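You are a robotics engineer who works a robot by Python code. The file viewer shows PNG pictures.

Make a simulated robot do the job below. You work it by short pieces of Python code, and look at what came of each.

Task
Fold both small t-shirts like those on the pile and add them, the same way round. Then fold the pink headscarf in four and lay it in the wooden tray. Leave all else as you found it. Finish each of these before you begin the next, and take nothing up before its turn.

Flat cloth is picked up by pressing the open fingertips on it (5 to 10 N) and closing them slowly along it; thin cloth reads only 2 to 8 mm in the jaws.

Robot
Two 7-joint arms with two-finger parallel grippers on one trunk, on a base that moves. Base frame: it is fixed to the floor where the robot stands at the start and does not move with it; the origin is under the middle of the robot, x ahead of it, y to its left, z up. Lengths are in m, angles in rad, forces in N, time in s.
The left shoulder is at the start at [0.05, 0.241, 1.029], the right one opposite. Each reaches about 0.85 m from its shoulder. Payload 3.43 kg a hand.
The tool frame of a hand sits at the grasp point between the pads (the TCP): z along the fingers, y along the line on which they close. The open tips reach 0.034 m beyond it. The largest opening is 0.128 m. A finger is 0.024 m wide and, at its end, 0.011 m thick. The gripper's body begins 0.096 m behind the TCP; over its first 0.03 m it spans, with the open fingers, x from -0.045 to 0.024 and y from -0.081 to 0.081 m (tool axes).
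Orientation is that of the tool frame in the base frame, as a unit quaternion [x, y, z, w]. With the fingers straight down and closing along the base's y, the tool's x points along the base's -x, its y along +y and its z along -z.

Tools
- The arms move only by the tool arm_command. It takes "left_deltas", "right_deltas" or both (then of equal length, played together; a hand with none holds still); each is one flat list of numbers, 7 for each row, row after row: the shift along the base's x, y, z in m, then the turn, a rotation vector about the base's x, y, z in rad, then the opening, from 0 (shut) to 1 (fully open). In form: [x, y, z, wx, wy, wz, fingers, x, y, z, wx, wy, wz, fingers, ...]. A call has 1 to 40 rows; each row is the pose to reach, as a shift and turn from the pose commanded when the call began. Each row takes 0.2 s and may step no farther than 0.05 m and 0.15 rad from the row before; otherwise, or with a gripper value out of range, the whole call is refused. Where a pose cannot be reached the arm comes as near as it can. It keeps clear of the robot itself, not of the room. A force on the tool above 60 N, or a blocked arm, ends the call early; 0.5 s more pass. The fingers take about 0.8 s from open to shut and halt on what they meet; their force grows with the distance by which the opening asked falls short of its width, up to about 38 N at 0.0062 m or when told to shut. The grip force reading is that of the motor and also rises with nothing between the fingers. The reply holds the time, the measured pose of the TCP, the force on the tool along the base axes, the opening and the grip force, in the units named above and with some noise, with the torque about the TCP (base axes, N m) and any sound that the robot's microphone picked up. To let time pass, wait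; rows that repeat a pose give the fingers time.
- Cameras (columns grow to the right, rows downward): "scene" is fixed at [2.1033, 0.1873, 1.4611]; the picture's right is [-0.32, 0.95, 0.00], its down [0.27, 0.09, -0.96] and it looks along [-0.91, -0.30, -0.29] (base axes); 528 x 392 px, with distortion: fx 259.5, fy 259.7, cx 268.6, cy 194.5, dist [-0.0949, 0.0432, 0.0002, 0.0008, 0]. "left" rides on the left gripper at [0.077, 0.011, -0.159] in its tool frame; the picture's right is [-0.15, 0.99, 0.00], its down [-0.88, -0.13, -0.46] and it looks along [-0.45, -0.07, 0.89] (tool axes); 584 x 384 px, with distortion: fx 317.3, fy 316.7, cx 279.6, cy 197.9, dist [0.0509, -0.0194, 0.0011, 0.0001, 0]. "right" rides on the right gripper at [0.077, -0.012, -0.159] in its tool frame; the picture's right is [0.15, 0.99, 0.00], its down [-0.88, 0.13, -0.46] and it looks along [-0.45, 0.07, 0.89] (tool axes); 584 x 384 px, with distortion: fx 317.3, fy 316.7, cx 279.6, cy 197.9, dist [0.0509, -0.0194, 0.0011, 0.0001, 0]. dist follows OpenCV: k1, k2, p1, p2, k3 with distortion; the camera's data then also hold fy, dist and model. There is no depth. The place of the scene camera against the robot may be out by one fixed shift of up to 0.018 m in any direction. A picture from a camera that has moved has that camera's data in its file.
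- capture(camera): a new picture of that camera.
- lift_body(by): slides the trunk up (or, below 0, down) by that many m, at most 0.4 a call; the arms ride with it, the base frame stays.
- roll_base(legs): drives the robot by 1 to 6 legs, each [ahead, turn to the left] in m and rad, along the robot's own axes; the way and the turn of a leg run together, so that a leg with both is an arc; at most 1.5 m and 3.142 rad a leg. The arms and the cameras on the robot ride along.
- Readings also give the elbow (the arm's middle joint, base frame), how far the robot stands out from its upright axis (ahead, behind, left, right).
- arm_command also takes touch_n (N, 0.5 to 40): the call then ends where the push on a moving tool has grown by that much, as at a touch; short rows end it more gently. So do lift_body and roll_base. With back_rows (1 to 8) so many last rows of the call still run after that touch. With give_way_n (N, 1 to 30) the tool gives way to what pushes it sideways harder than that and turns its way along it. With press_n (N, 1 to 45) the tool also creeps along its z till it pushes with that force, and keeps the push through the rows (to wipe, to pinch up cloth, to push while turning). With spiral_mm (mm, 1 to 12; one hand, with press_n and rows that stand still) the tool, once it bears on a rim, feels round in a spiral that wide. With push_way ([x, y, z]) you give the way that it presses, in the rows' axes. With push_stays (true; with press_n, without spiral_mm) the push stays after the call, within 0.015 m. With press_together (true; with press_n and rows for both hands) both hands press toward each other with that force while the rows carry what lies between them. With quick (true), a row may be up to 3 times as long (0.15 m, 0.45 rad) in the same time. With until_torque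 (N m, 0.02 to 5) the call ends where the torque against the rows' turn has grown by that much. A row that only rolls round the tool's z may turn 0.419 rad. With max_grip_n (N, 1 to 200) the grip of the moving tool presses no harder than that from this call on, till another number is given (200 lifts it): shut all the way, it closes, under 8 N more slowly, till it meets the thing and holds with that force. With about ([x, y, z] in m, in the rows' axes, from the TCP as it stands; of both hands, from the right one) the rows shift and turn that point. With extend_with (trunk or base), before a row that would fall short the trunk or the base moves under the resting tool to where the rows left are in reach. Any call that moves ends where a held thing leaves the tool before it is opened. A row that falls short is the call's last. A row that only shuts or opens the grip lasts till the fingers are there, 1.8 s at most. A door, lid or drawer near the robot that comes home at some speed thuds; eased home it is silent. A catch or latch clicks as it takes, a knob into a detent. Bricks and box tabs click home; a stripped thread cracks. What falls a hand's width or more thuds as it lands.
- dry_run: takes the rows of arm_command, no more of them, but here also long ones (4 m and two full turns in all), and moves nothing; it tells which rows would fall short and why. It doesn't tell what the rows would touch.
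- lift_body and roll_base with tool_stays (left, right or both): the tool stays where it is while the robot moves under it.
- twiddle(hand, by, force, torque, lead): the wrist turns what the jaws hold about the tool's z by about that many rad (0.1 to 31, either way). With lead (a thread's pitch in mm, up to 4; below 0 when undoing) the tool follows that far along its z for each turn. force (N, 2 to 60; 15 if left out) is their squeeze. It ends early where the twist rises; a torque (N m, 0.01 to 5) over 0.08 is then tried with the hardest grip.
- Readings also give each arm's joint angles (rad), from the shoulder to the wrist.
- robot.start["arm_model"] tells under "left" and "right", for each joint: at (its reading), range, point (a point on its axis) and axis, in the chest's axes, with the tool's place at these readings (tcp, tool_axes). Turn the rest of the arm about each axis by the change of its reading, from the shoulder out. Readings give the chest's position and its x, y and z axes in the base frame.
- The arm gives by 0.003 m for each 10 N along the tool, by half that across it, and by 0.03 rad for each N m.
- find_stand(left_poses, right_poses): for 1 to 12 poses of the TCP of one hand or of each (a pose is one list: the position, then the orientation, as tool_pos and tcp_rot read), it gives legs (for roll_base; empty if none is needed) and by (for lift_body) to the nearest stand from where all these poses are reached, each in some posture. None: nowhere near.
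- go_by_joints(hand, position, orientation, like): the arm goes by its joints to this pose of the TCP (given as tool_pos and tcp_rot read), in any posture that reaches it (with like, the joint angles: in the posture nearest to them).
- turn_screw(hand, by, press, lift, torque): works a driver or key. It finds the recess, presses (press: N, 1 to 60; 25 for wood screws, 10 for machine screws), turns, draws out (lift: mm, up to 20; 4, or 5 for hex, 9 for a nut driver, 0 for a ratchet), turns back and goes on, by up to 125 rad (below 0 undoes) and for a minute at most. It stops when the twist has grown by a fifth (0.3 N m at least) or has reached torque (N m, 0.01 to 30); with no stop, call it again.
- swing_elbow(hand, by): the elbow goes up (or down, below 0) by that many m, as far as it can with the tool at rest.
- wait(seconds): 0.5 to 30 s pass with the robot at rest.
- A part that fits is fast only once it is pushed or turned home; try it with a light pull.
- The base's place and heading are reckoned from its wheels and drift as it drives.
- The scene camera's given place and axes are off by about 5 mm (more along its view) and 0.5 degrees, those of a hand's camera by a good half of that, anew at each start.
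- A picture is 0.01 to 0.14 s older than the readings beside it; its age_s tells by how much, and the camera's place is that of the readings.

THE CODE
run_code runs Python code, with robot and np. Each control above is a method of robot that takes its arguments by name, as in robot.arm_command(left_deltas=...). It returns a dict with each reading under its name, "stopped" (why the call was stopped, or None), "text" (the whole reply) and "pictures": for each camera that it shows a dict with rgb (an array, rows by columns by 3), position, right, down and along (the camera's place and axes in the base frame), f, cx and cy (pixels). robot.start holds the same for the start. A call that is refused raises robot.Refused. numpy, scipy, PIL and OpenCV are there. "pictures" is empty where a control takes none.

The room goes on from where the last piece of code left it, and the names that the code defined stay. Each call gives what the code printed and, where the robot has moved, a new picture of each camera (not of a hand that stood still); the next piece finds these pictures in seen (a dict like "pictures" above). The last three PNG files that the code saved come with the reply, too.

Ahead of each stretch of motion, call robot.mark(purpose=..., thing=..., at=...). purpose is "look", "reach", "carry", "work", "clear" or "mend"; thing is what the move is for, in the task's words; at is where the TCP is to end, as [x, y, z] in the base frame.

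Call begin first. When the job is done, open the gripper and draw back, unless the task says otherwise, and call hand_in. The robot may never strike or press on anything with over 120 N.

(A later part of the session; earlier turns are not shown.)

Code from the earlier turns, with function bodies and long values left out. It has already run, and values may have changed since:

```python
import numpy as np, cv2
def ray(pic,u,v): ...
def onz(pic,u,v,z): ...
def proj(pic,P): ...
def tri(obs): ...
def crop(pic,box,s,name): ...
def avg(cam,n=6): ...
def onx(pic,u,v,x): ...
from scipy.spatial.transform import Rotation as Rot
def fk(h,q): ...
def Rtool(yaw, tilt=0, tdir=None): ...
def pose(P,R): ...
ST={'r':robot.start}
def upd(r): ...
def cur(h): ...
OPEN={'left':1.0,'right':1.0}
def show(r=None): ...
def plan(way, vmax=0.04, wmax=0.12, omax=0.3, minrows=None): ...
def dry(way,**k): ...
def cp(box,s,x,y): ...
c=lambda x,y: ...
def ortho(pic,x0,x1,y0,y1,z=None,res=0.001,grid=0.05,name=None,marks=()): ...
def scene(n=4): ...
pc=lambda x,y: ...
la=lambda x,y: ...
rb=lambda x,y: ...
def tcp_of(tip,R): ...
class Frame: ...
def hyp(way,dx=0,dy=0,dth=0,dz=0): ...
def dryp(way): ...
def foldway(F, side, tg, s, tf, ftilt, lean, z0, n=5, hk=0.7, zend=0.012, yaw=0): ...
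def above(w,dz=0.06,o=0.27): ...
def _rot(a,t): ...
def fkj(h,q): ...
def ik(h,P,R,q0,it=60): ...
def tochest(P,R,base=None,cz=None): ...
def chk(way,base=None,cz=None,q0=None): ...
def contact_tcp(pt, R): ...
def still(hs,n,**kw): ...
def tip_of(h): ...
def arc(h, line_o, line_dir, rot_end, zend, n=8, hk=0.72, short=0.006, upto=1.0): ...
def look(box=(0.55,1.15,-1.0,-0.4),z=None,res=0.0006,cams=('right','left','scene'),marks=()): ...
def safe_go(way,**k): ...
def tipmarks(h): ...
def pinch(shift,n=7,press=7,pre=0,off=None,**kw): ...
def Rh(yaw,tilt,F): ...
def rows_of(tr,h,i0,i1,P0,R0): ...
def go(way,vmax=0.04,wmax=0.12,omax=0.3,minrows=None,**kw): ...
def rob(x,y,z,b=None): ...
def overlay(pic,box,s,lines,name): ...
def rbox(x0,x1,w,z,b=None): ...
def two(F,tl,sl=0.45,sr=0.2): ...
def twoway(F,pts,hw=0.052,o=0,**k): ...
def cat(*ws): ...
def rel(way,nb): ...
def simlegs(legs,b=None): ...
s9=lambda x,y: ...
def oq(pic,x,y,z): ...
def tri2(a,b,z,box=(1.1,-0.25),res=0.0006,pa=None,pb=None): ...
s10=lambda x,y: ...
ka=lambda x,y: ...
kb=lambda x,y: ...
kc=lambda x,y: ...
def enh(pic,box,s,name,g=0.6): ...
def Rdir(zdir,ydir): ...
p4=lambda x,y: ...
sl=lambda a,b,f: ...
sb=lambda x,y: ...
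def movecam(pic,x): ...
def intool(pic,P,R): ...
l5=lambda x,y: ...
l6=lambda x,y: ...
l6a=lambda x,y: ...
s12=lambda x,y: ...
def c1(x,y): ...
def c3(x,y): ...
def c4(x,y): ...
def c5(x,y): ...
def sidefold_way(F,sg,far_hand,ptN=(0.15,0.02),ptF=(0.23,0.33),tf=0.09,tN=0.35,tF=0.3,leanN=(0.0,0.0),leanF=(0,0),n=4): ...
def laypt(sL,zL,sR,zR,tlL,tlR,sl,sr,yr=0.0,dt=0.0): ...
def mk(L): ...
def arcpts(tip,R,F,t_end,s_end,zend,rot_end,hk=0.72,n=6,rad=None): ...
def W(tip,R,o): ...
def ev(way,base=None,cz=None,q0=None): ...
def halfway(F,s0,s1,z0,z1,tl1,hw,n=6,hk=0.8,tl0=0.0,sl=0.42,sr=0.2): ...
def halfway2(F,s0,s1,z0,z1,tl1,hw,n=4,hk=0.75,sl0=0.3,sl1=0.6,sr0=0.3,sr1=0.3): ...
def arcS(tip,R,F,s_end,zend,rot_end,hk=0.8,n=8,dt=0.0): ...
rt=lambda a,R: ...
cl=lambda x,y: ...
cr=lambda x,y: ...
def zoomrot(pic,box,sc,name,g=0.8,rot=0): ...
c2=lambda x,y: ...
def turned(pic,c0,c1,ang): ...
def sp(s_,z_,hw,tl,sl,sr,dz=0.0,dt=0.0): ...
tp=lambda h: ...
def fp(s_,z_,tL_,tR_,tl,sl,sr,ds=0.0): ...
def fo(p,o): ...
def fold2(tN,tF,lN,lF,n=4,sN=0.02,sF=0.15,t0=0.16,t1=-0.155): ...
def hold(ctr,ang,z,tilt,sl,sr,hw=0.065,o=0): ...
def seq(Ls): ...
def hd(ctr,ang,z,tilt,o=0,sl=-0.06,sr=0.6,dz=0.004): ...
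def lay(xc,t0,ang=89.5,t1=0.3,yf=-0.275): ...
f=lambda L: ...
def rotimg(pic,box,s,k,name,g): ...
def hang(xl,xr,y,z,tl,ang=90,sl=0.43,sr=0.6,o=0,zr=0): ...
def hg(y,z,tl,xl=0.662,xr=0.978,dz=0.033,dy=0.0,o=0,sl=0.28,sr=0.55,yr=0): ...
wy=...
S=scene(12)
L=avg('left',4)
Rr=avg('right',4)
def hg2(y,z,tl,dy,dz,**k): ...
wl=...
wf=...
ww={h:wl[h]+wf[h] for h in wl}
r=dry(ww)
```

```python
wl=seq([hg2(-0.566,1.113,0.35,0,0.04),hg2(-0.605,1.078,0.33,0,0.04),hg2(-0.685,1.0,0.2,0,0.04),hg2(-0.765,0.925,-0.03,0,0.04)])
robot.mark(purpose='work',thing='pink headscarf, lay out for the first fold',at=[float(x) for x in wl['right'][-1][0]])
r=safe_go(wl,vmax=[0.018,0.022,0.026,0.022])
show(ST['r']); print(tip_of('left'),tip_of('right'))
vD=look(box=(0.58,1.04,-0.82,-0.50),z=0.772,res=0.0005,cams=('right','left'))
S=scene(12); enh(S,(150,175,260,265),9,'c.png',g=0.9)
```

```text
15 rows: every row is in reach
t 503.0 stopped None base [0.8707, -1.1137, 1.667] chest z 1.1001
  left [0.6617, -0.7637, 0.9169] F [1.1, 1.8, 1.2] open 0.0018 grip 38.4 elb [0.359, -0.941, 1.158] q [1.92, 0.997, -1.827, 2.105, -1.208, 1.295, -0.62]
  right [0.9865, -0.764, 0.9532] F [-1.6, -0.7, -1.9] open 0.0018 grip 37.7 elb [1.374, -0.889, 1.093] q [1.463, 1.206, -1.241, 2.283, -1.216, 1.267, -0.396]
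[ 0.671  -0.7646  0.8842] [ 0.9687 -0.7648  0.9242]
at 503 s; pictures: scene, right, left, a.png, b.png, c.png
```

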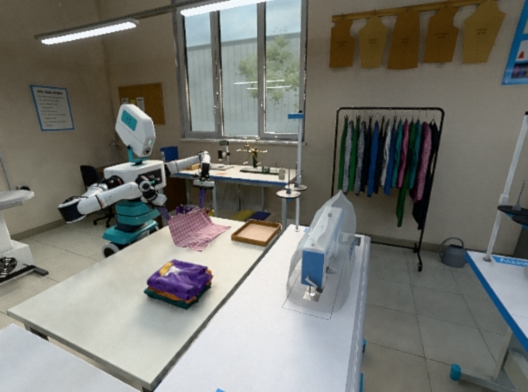

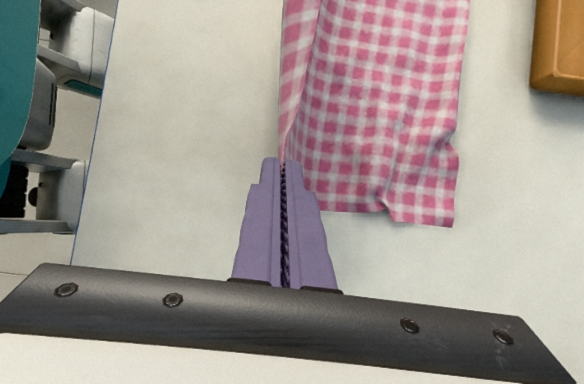

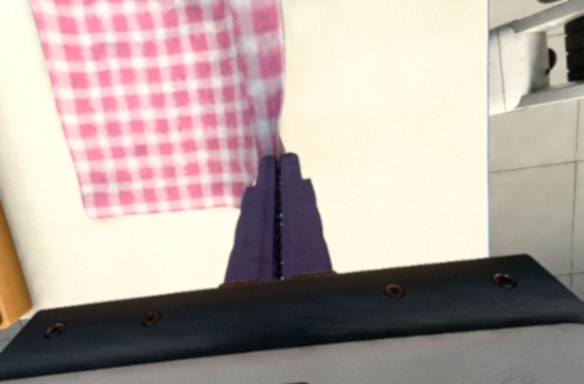

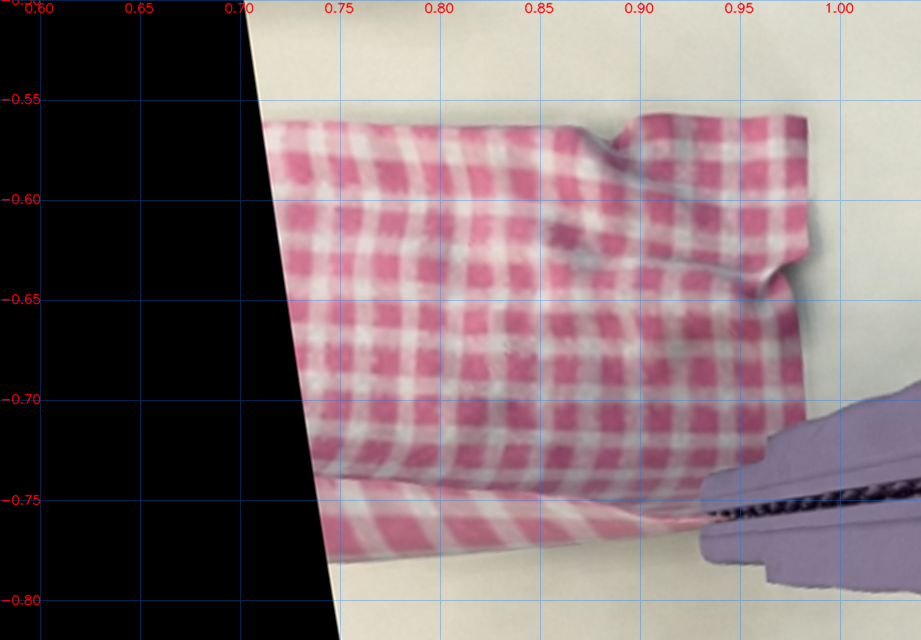

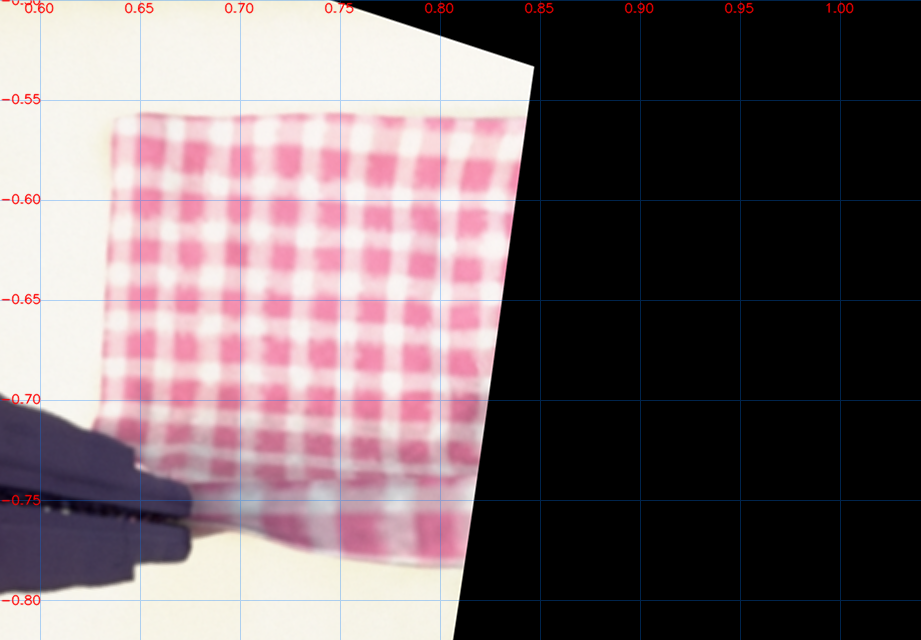

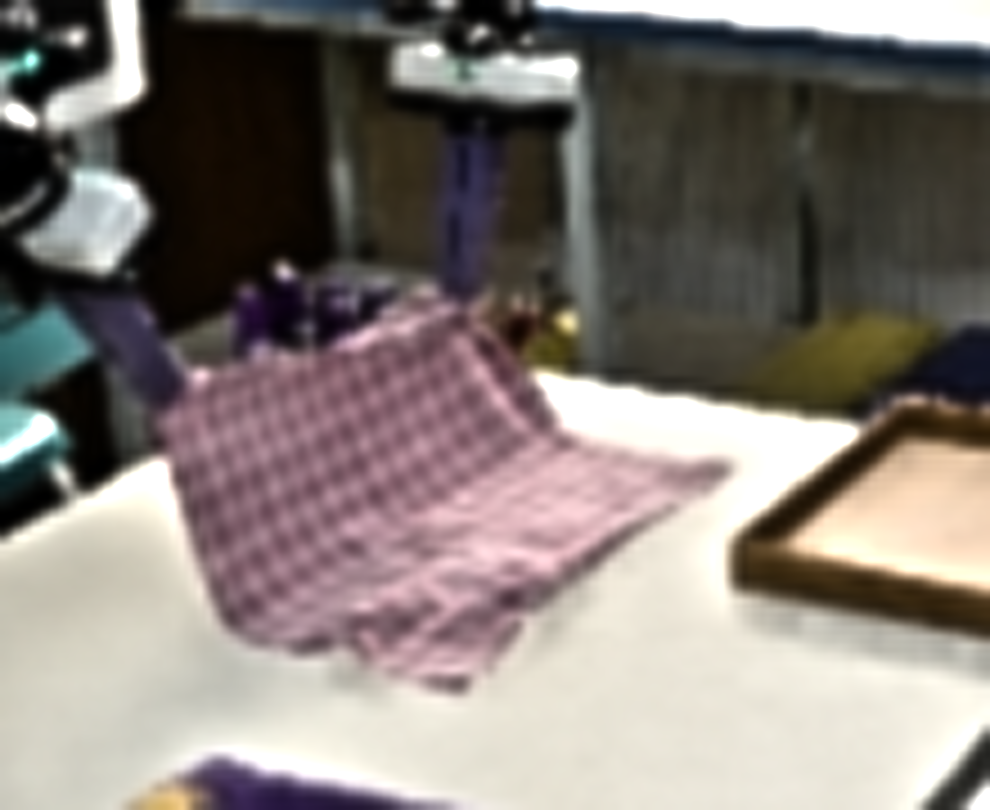

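```python
wf=seq([hg2(-0.71,0.912,-0.03,0.01,0.036),hg2(-0.64,0.875,-0.05,0.022,0.026,sr=0.45,yr=-12),hg2(-0.59,0.82,-0.05,0.032,0.012,sr=0.38,yr=-20),hg2(-0.573,0.787,-0.05,0.034,0.002,sr=0.35,yr=-25)])
robot.mark(purpose='work',thing='pink headscarf, first fold',at=[float(x) for x in wf['right'][-1][0]])
r=safe_go(wf,vmax=[0.022,0.024,0.022,0.012])
show(ST['r']); print(tip_of('left'),tip_of('right'))
vD=look(box=(0.58,1.04,-0.80,-0.50),z=0.774,res=0.0005,cams=('right','left'))
S=scene(12); enh(S,(150,195,260,265),9,'c.png',g=0.9)
```

```text
13 rows: every row is in reach
t 506.4 stopped None base [0.8706, -1.1137, 1.667] chest z 1.1008
  left [0.6614, -0.6051, 0.8179] F [0.7, 0.4, -1.3] open 0.0018 grip 38.4 elb [0.437, -0.844, 1.107] q [1.614, 0.613, -1.826, 1.36, -1.218, 1.227, -1.0]
  right [0.9782, -0.5756, 0.8195] F [-2.0, -0.3, -0.5] open 0.0018 grip 37.5 elb [1.281, -0.793, 1.056] q [1.372, 0.764, -1.473, 1.609, -1.604, 1.222, -0.215]
[ 0.671  -0.6065  0.7853] [ 0.9676 -0.5722  0.7874]
at 506 s; pictures: scene, right, left, a.png, b.png, c.png
```

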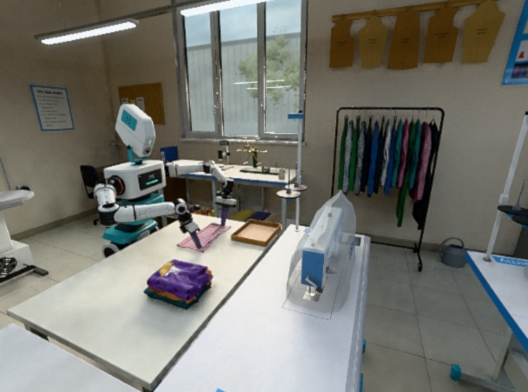

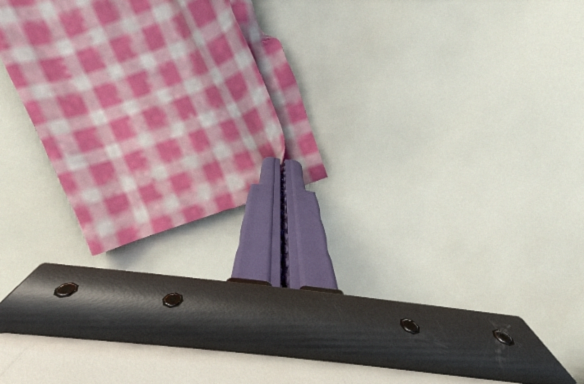

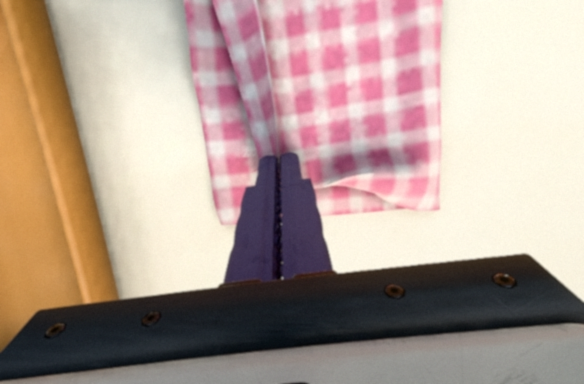

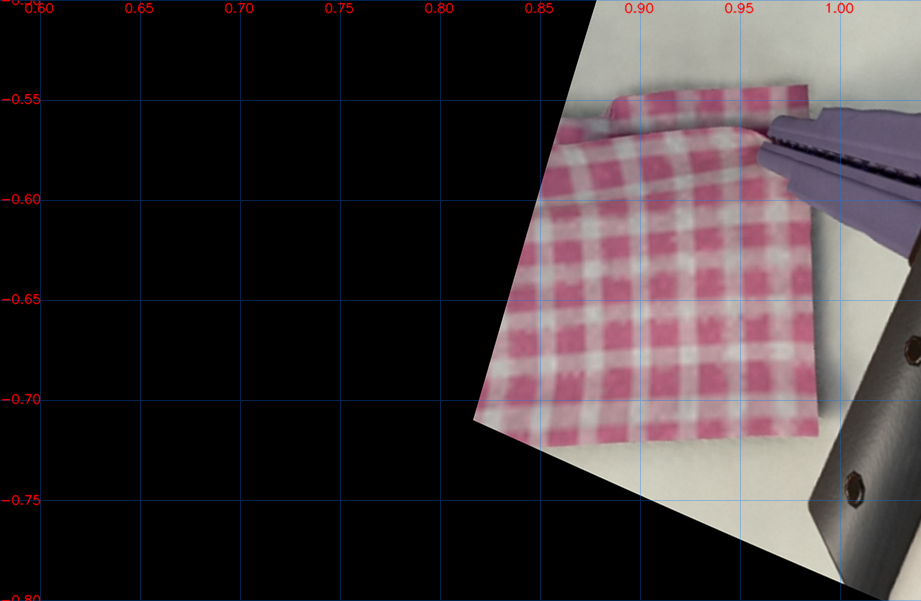

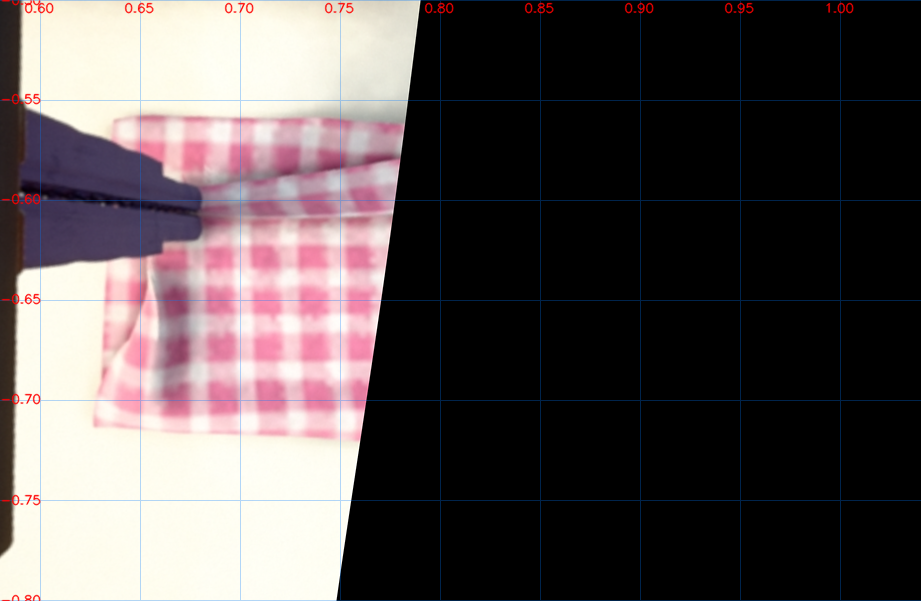

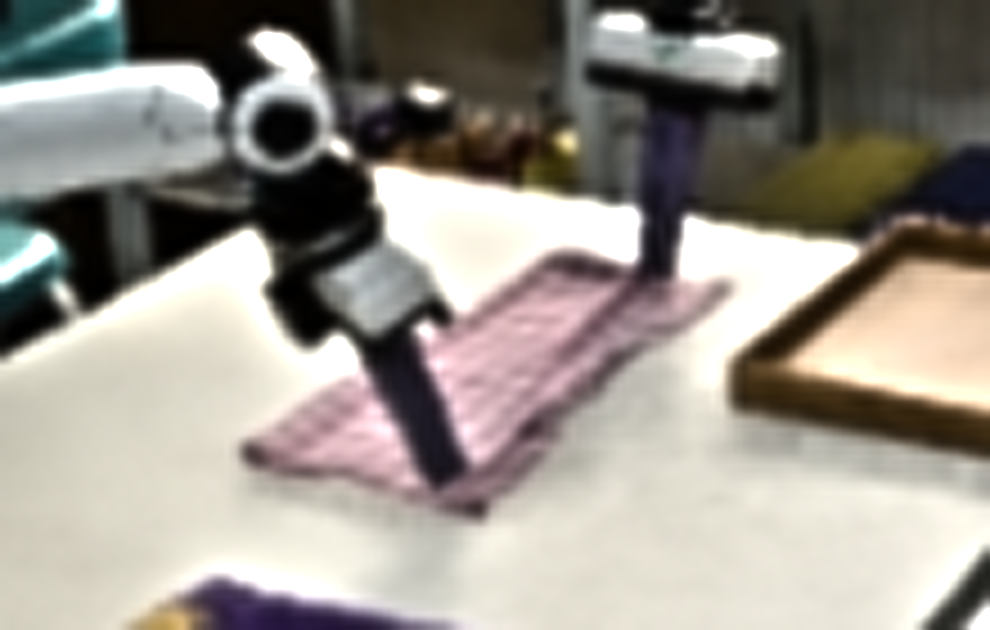

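```python
PL,RL=cur('left'); PR,RR=cur('right')
wy={'left':[(PL+[-0.003,0.012,0.0],RL,0.25),(PL+[-0.004,0.018,0.045],RL,0.34)],'right':[(PR+[0.004,0.009,0.0],RR,0.2),(PR+[0.004,0.012,0.045],RR,0.34)]}
robot.mark(purpose='clear',thing='pink headscarf, first fold',at=[float(x) for x in wy['right'][-1][0]])
r=safe_go(wy,vmax=0.016,omax=0.07)
show(ST['r'])
vD=look(box=(0.58,1.04,-0.80,-0.50),z=0.774,res=0.0005,cams=('right','left'))
S=scene(12); enh(S,(150,195,260,265),9,'c.png',g=0.9)
```

```text
7 rows: every row is in reach
t 508.3 stopped None base [0.8706, -1.1137, 1.667] chest z 1.0992
  left [0.6578, -0.5876, 0.8626] F [-0.2, 0.9, -1.8] open 0.0437 grip 0.1 elb [0.447, -0.838, 1.128] q [1.695, 0.574, -1.817, 1.271, -1.15, 1.323, -1.037]
  right [0.9827, -0.564, 0.8646] F [-2.8, -1.2, -1.2] open 0.0434 grip 0.0 elb [1.28, -0.788, 1.076] q [1.464, 0.759, -1.454, 1.573, -1.529, 1.302, -0.234]
at 508 s; pictures: scene, right, left, a.png, b.png, c.png
```

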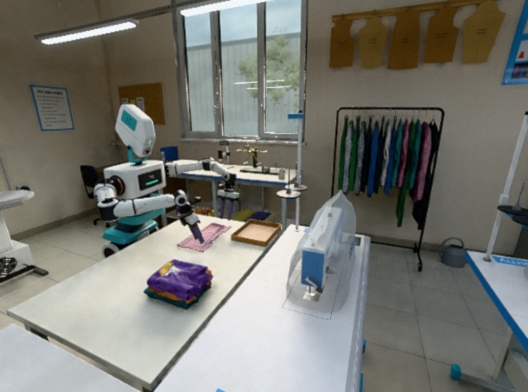

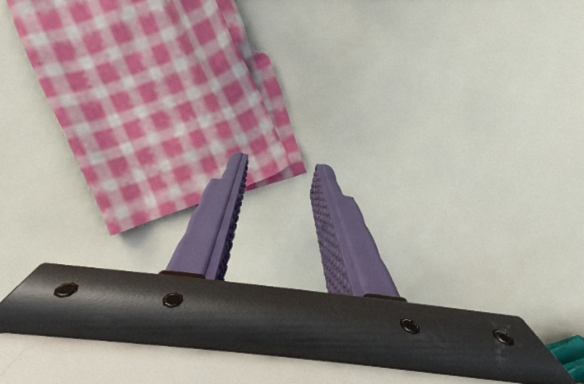

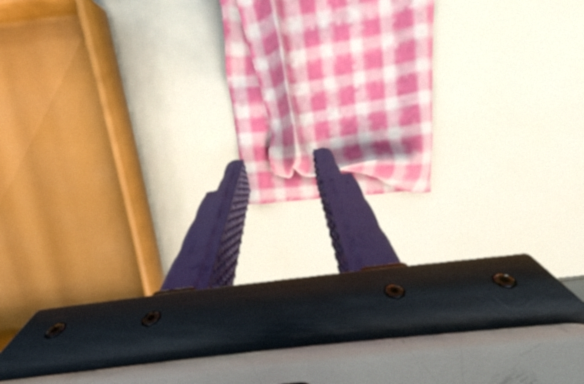

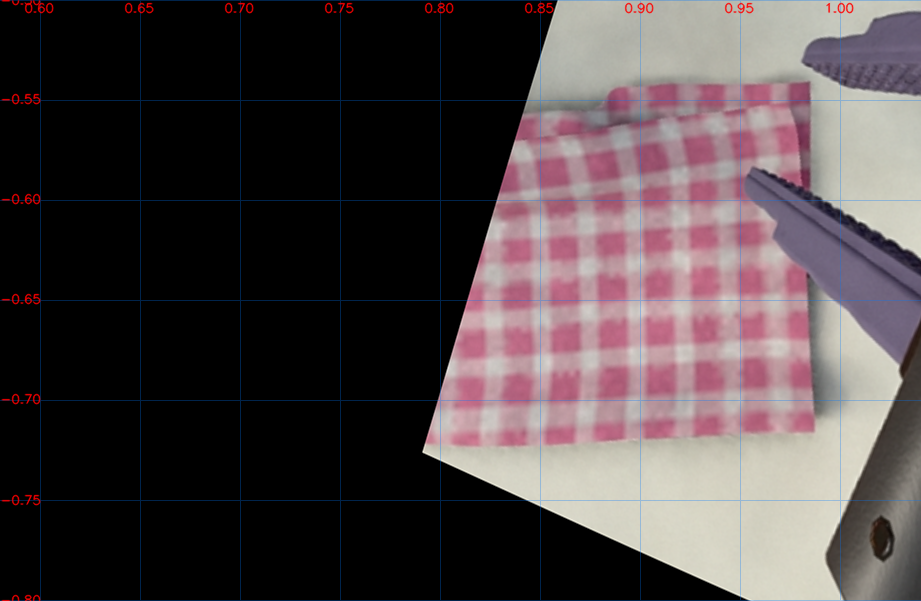

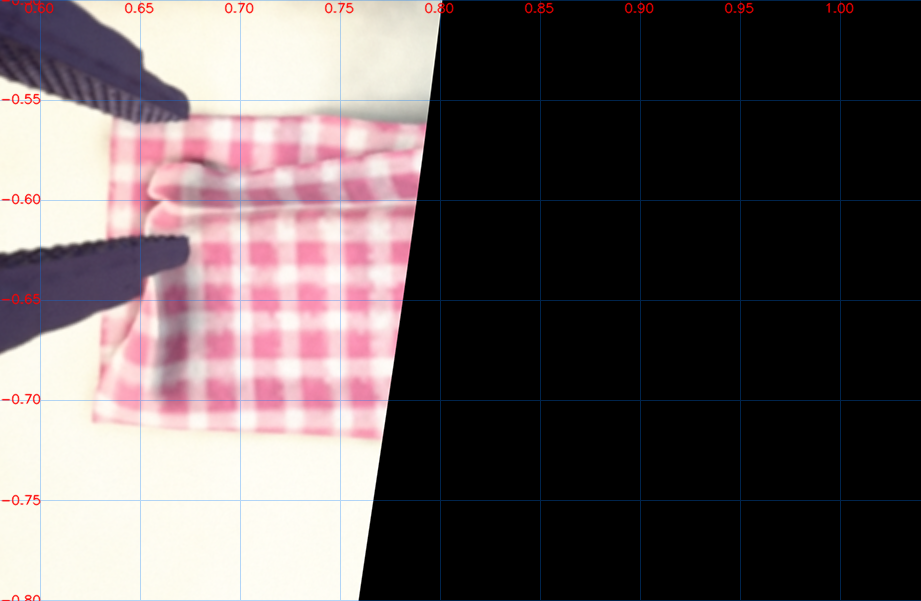

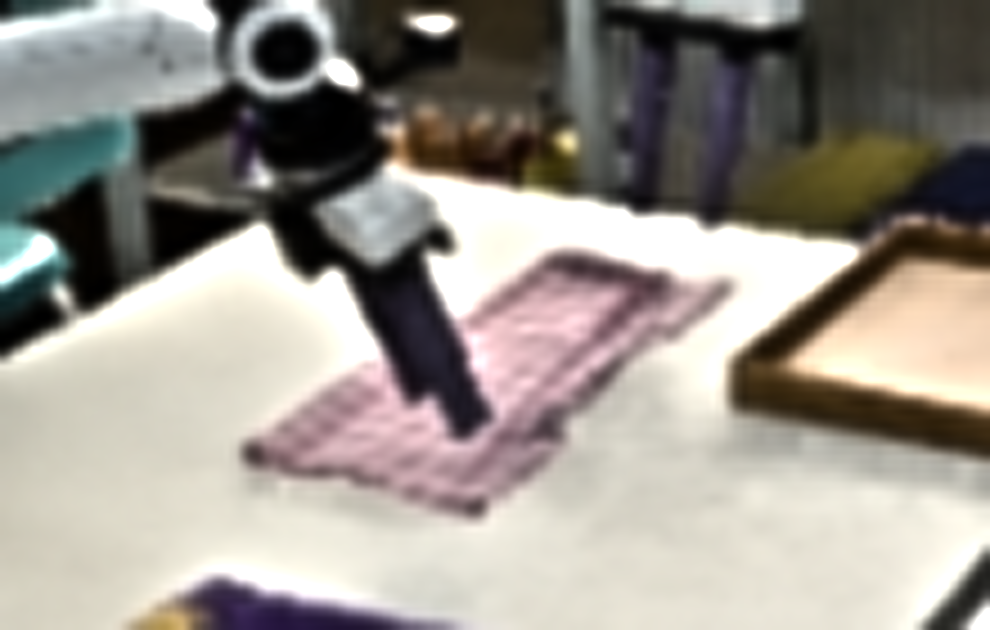

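```python
L=avg('left',8); Rr=avg('right',8)
enh(L,(215,40,445,220),5,'a.png',g=1.4)
enh(Rr,(150,0,330,200),5,'b.png',g=0.9)
print(L['position'])
```

```text
[ 0.6878 -0.5906  1.0379]
at 508 s; pictures: a.png, b.png
```

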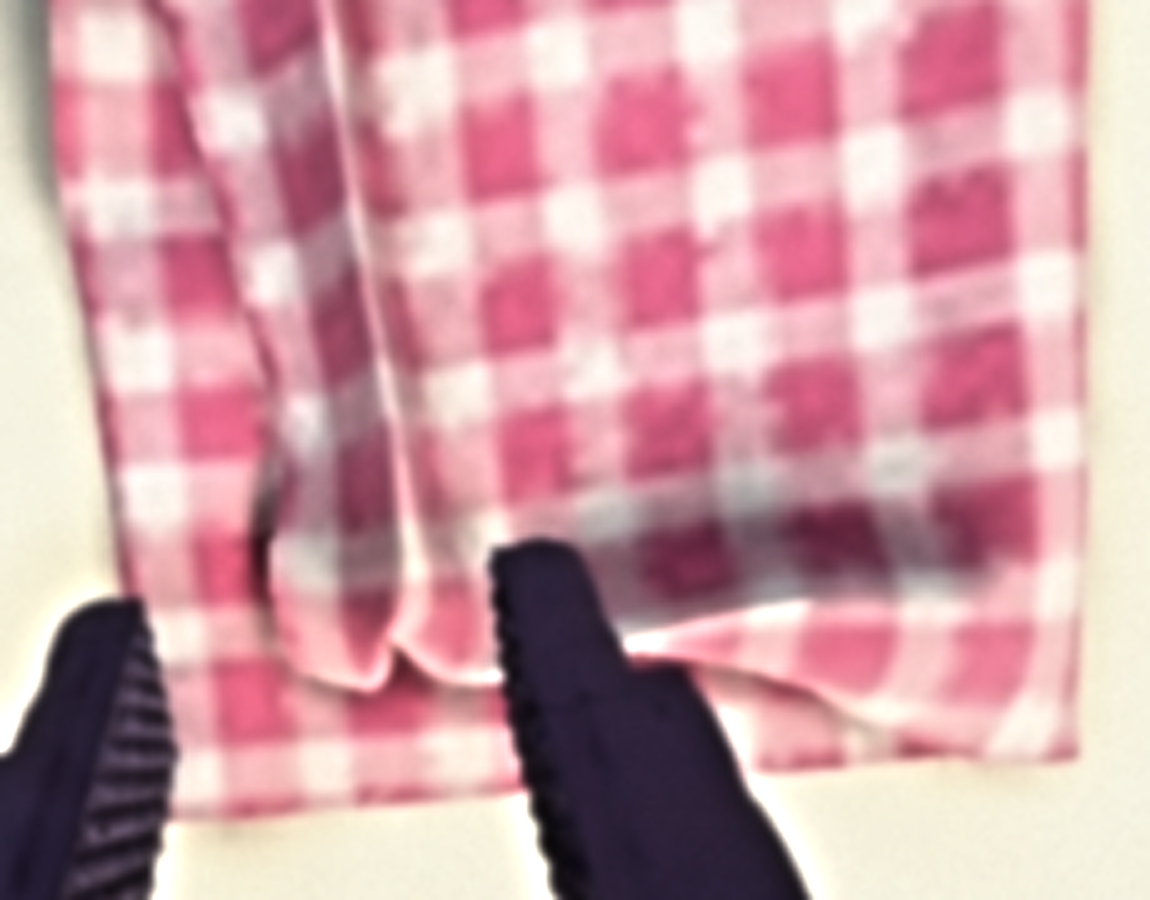

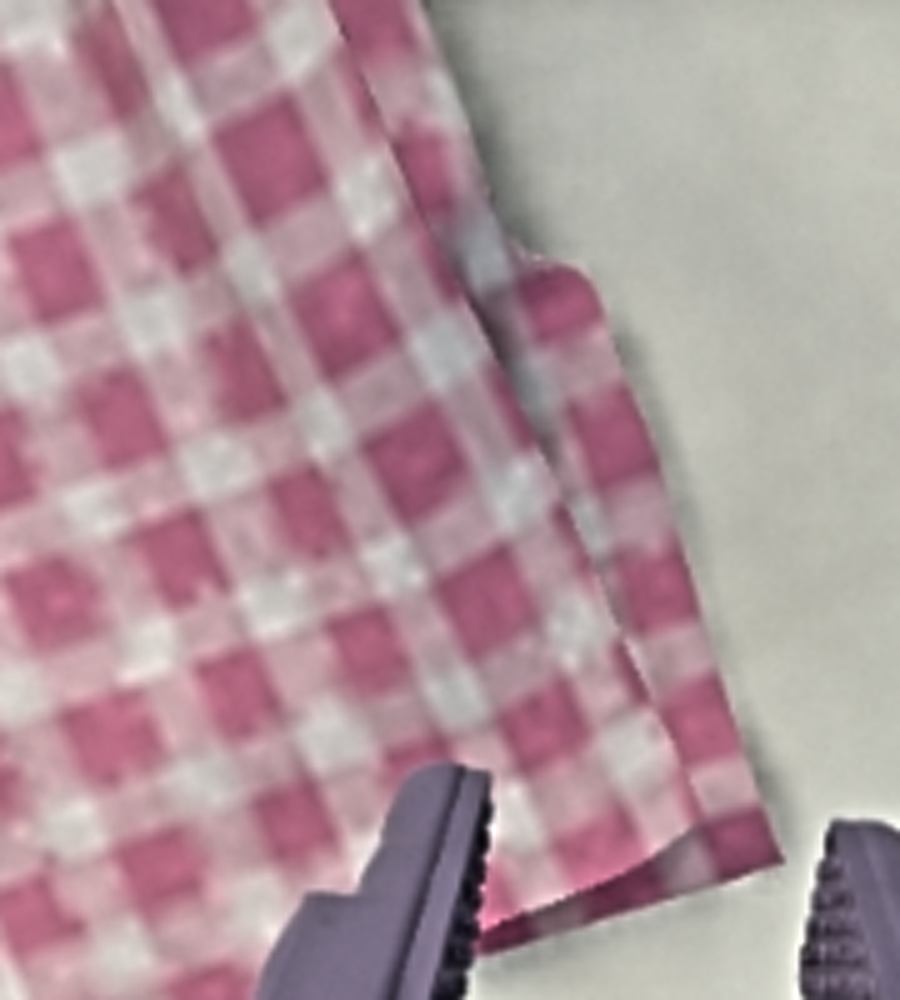

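```python
RLs=Rtool(np.radians(180),-0.2); RRs=Rtool(np.radians(0),-0.42)
wy={'left':[W([0.685,-0.603,0.81],RLs,0.18)],'right':[W([0.818,-0.60,0.815],RRs,0.25)]}
robot.mark(purpose='mend',thing='pink headscarf, crease at the far edge',at=[float(x) for x in wy['left'][-1][0]])
r=safe_go(wy,vmax=0.028)
show(ST['r'])
vE=look(box=(0.61,0.89,-0.74,-0.53),z=0.778,res=0.0003,cams=('right','left'))
```

```text
6 rows: every row is in reach
t 510.1 stopped None base [0.8706, -1.1137, 1.667] chest z 1.0993
  left [0.6779, -0.6029, 0.8435] F [-1.1, 2.1, 1.3] open 0.0227 grip 0.0 elb [0.45, -0.836, 1.131] q [1.709, 0.564, -1.866, 1.421, -1.262, 1.239, -0.887]
  right [0.8316, -0.6001, 0.8456] F [-2.0, -2.1, -0.2] open 0.0311 grip 0.1 elb [1.189, -0.749, 1.053] q [1.401, 0.435, -1.445, 1.468, -1.538, 1.232, -0.485]
at 510 s; pictures: scene, right, left, a.png, b.png
```

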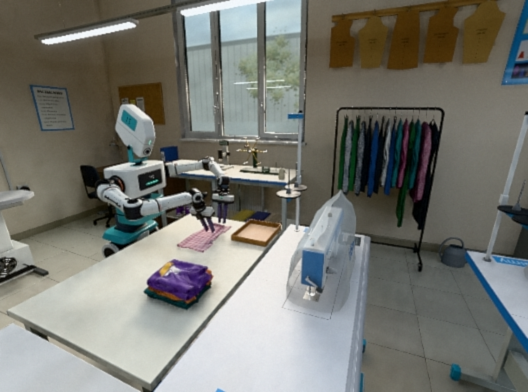

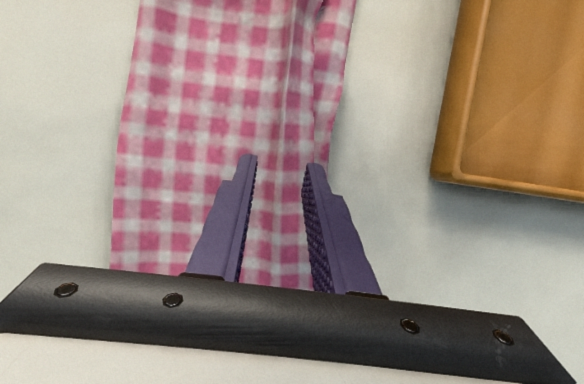

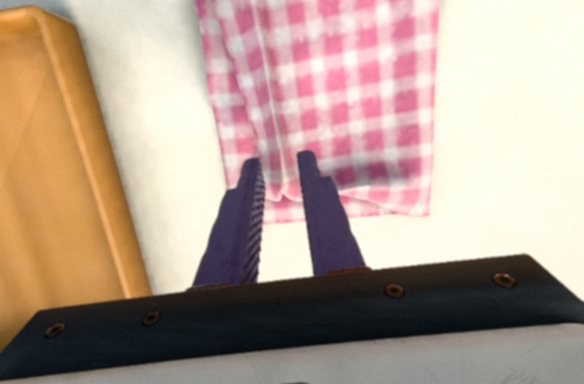

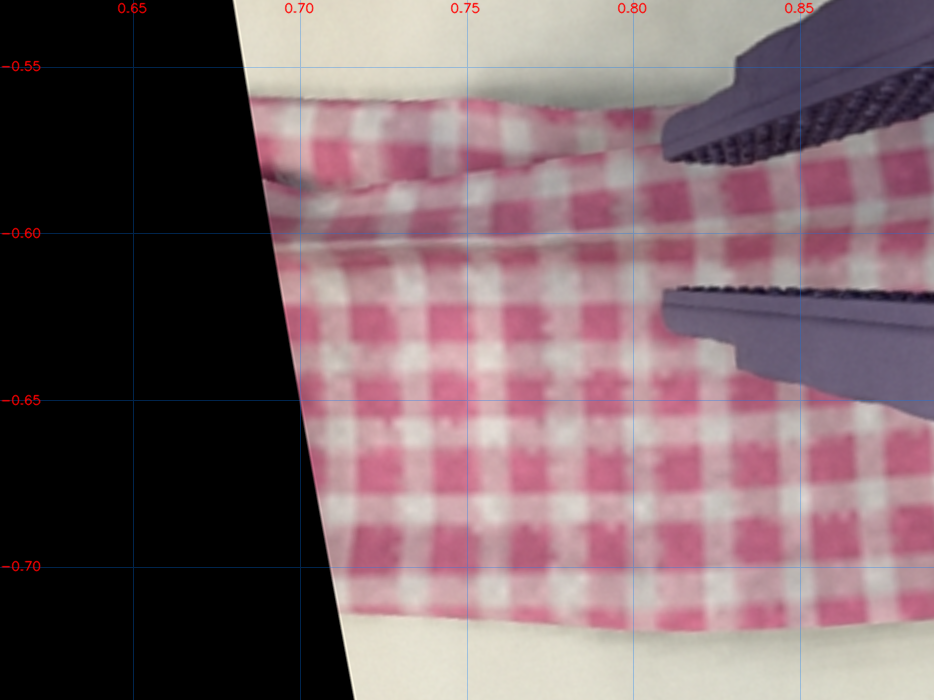

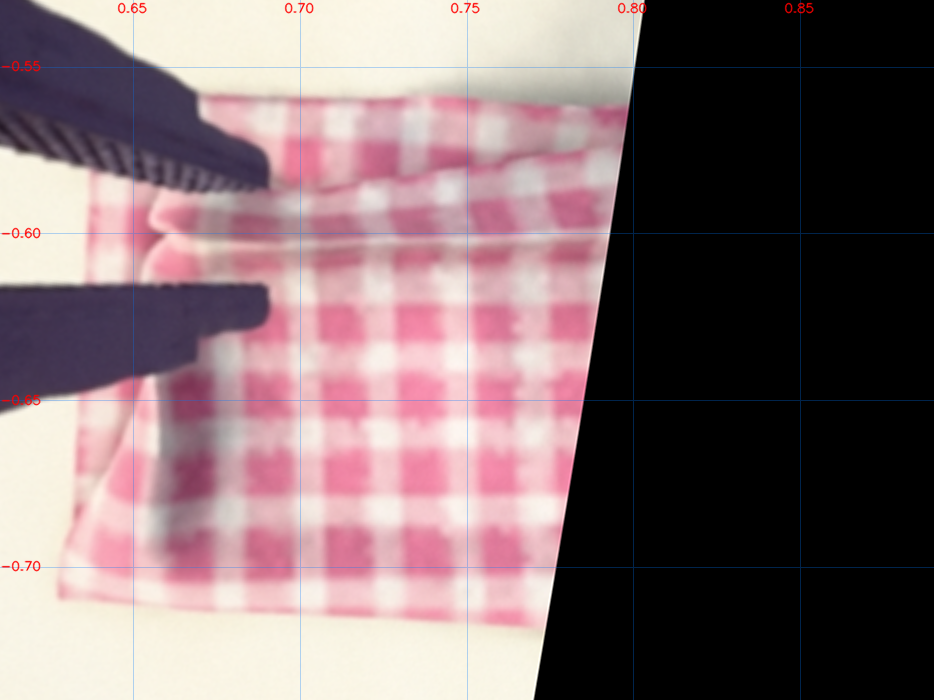

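```python
wy={'left':[W([0.684,-0.606,0.792],RLs,0.18)],'right':[W([0.818,-0.603,0.795],RRs,0.25)]}
robot.mark(purpose='mend',thing='pink headscarf, smooth the crease',at=[float(x) for x in wy['left'][-1][0]+[0,0.013,-0.017]])
r=go(wy,vmax=0.012)
def spread(spec,press=6,pre=4,n=6,dz=-0.011):
    a={}
    for h,(do,sh) in spec.items():
        L_=[0,0,dz,0,0,0,OPEN[h]]*pre
        for i in range(1,n+1):
            f=i/n; fs=(i-0.7)/n
            L_+=[sh[0]*fs,sh[1]*fs,dz,0,0,0,OPEN[h]+do*f]
        L_+=[sh[0],sh[1],dz,0,0,0,OPEN[h]+do]
        a[h+'_deltas']=[float(x) for x in L_]
    r=upd(robot.arm_command(**a,press_n=press,push_way=[0,0,-1]))
    for h,(do,sh) in spec.items(): OPEN[h]+=do
    return r
r=spread({'left':(0.21,(0,0.0135)),'right':(0.11,(0,0.007))})
show(r); print(tip_of('left'),tip_of('right'))
vE=look(box=(0.61,0.89,-0.74,-0.53),z=0.774,res=0.0003,cams=('right','left'))
```

```text
t 518.5 stopped None base [0.8706, -1.1137, 1.667] chest z 1.0993
  left [0.6772, -0.5934, 0.8081] F [-1.0, -0.7, 5.7] open 0.0493 grip 0.2 elb [0.457, -0.83, 1.111] q [1.634, 0.532, -1.873, 1.351, -1.292, 1.19, -0.925]
  right [0.8311, -0.5965, 0.8073] F [-0.9, -3.6, 5.7] open 0.0455 grip 0.1 elb [1.185, -0.751, 1.034] q [1.337, 0.421, -1.47, 1.422, -1.574, 1.171, -0.524]
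[ 0.6841 -0.5933  0.7748] [ 0.8171 -0.5965  0.7763]
at 518 s; pictures: scene, right, left, a.png, b.png
```

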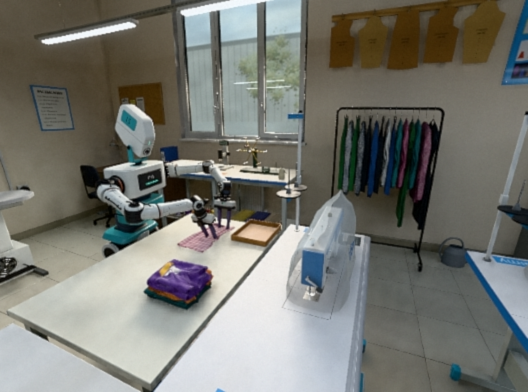

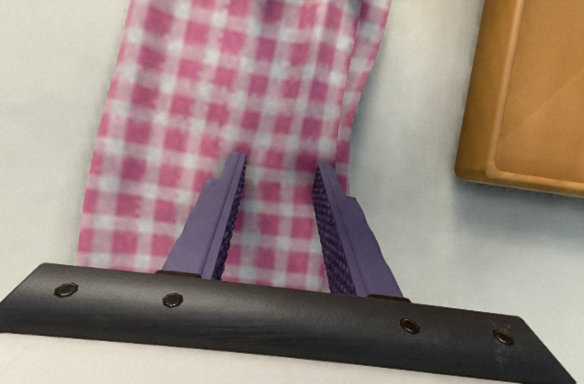

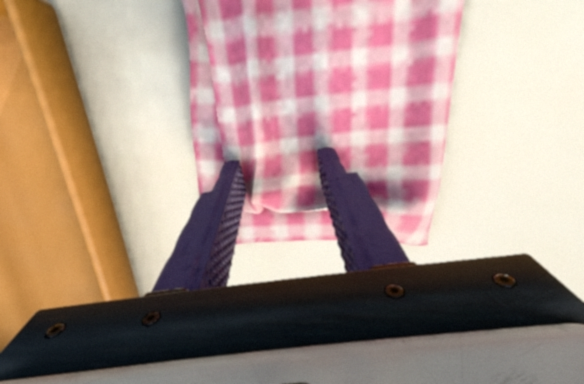

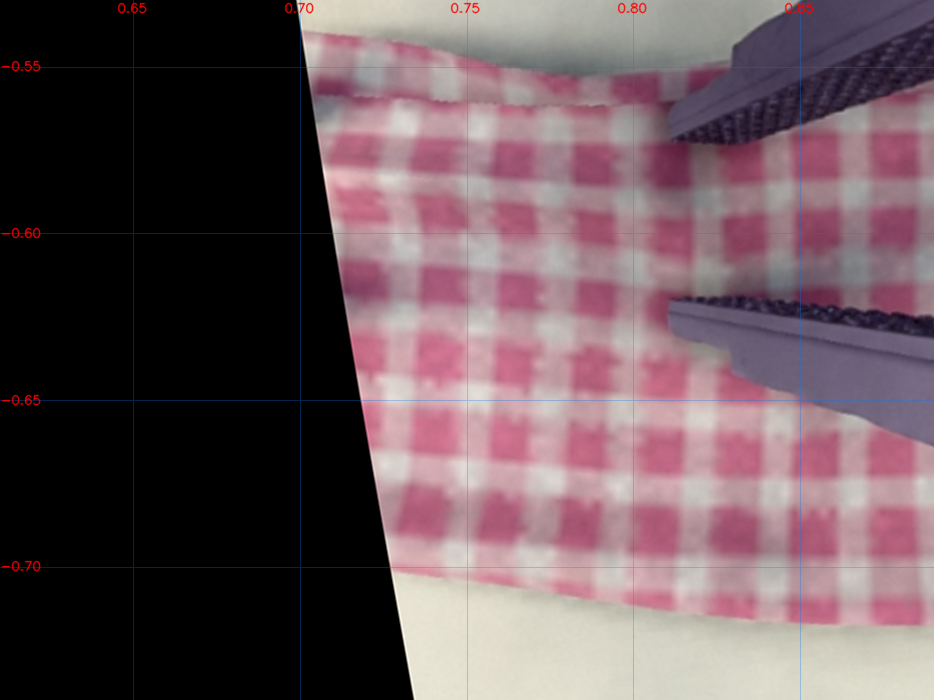

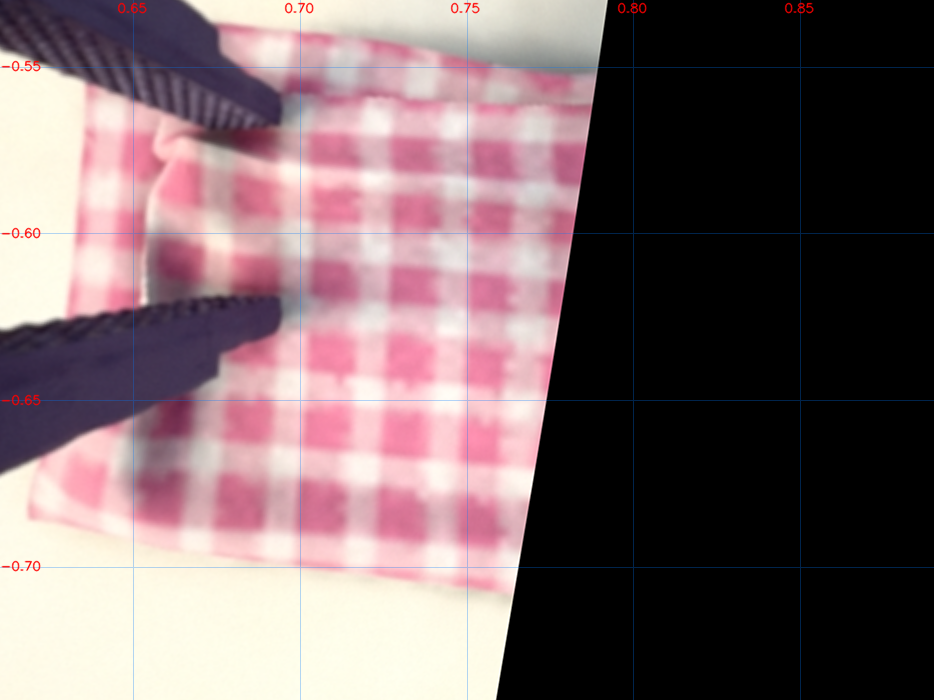

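```python
S=scene(24); enh(S,(165,205,245,260),13,'a.png',g=0.9)
enh(vE['left'],(200,110,470,260),4.5,'b.png',g=1.4)
for p in ([0.625,-0.688,0.77],[0.625,-0.688,0.795],[0.985,-0.717,0.77],[0.985,-0.717,0.79],[0.637,-0.537,0.77],[0.984,-0.542,0.77]):
    print(p,((proj(S,p)+0.5+[1.9,2.1]-[165,205])*13).round())
```

```text
[0.625, -0.688, 0.77] [[651. 257.]]
[0.625, -0.688, 0.795] [[648. 213.]]
[0.985, -0.717, 0.77] [[157. 550.]]
[0.985, -0.717, 0.79] [[152. 508.]]
[0.637, -0.537, 0.77] [[898. 306.]]
[0.984, -0.542, 0.77] [[499. 620.]]
at 518 s; pictures: a.png, b.png
```

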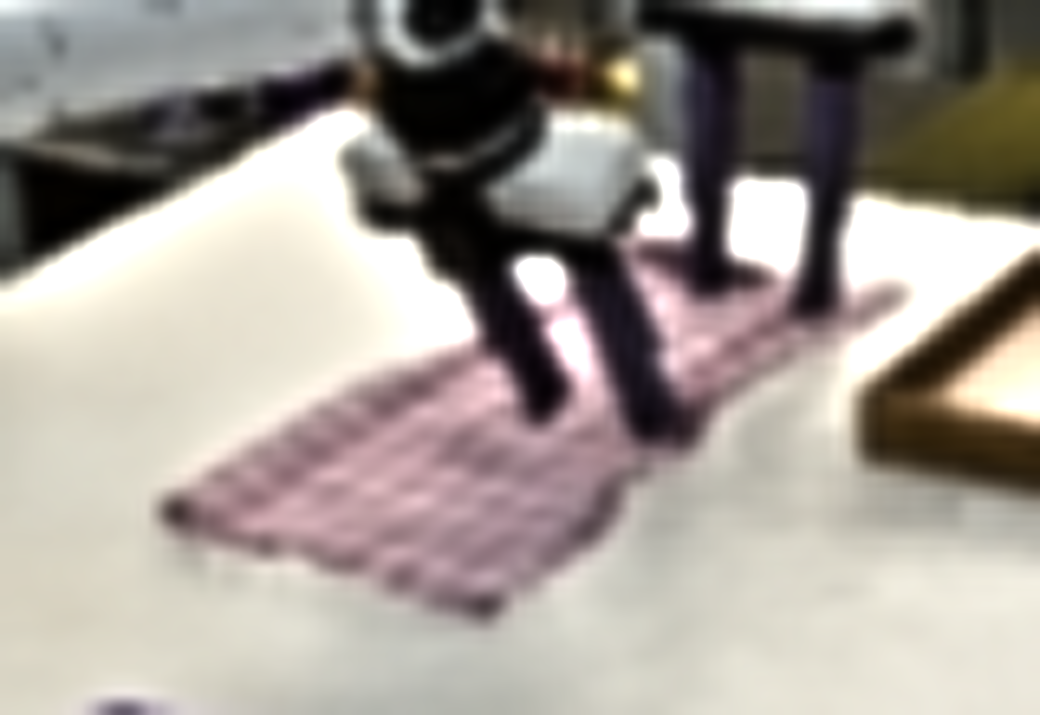

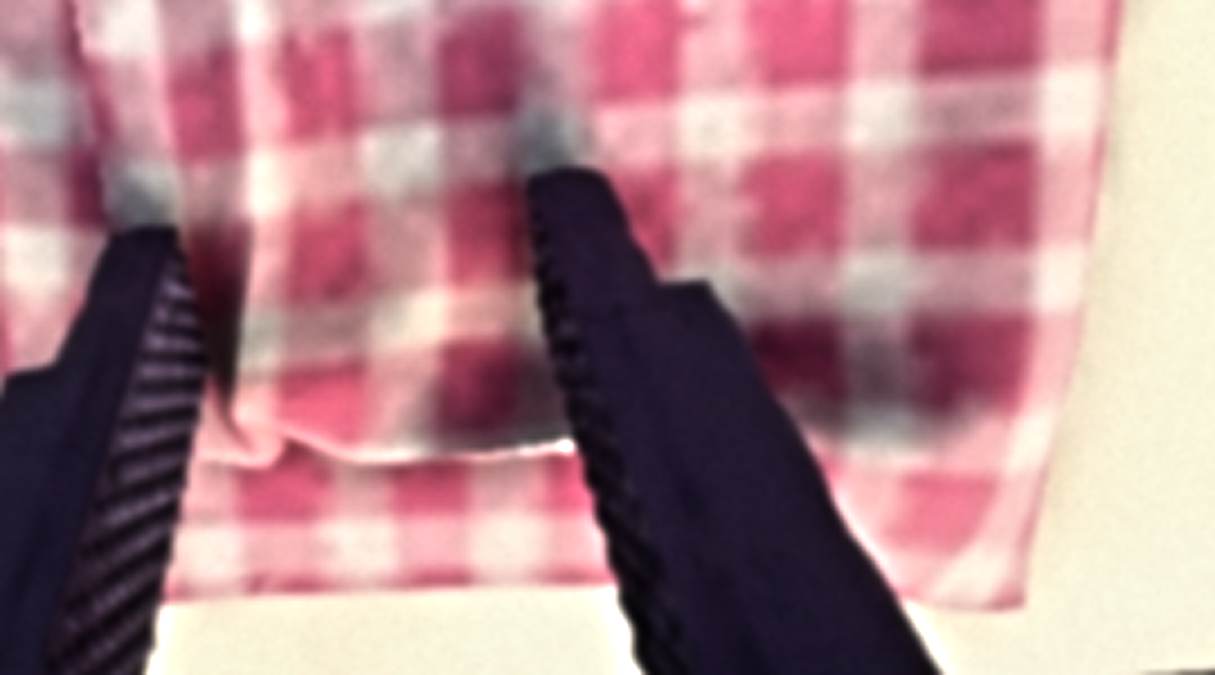

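```python
PL,RL=cur('left'); PR,RR=cur('right')
RLk=Rtool(np.radians(88),0.5,np.radians(-2))
RRn=hold((0.81,-0.63),0,0.82,0,-0.06,0.6)['right'][1]
wy={'left':[(PL+[0,0,0.03],RL,0.36),W([0.632,-0.592,0.808],RLk,0.24)],'right':[(PR+[0,0,0.03],RR,0.34),W([0.815,-0.695,0.83],RRn,0.34)]}
robot.mark(purpose='mend',thing='pink headscarf, turned-under side hem',at=[float(x) for x in wy['left'][-1][0]])
r=safe_go(wy,vmax=[0.018,0.03],wmax=0.14)
show(ST['r'])
vF=look(box=(0.59,1.01,-0.75,-0.51),z=0.774,res=0.0004,cams=('right','left'))
enh(vF['left'],(180,40,380,260),4.5,'c.png',g=1.3)
```

```text
14 rows: every row is in reach
t 521.8 stopped None base [0.8706, -1.1137, 1.667] chest z 1.0989
  left [0.6162, -0.5903, 0.835] F [-0.1, 0.7, -1.8] open 0.0311 grip 0.1 elb [0.408, -0.87, 1.074] q [1.468, 0.738, -1.581, 1.225, -1.138, 1.316, -2.868]
  right [0.816, -0.714, 0.8531] F [-5.7, -1.1, 0.1] open 0.0427 grip 0.0 elb [1.097, -0.738, 1.048] q [1.41, 0.134, -1.618, 2.042, -2.299, 1.819, 1.932]
at 522 s; pictures: scene, right, left, a.png, b.png, c.png
```

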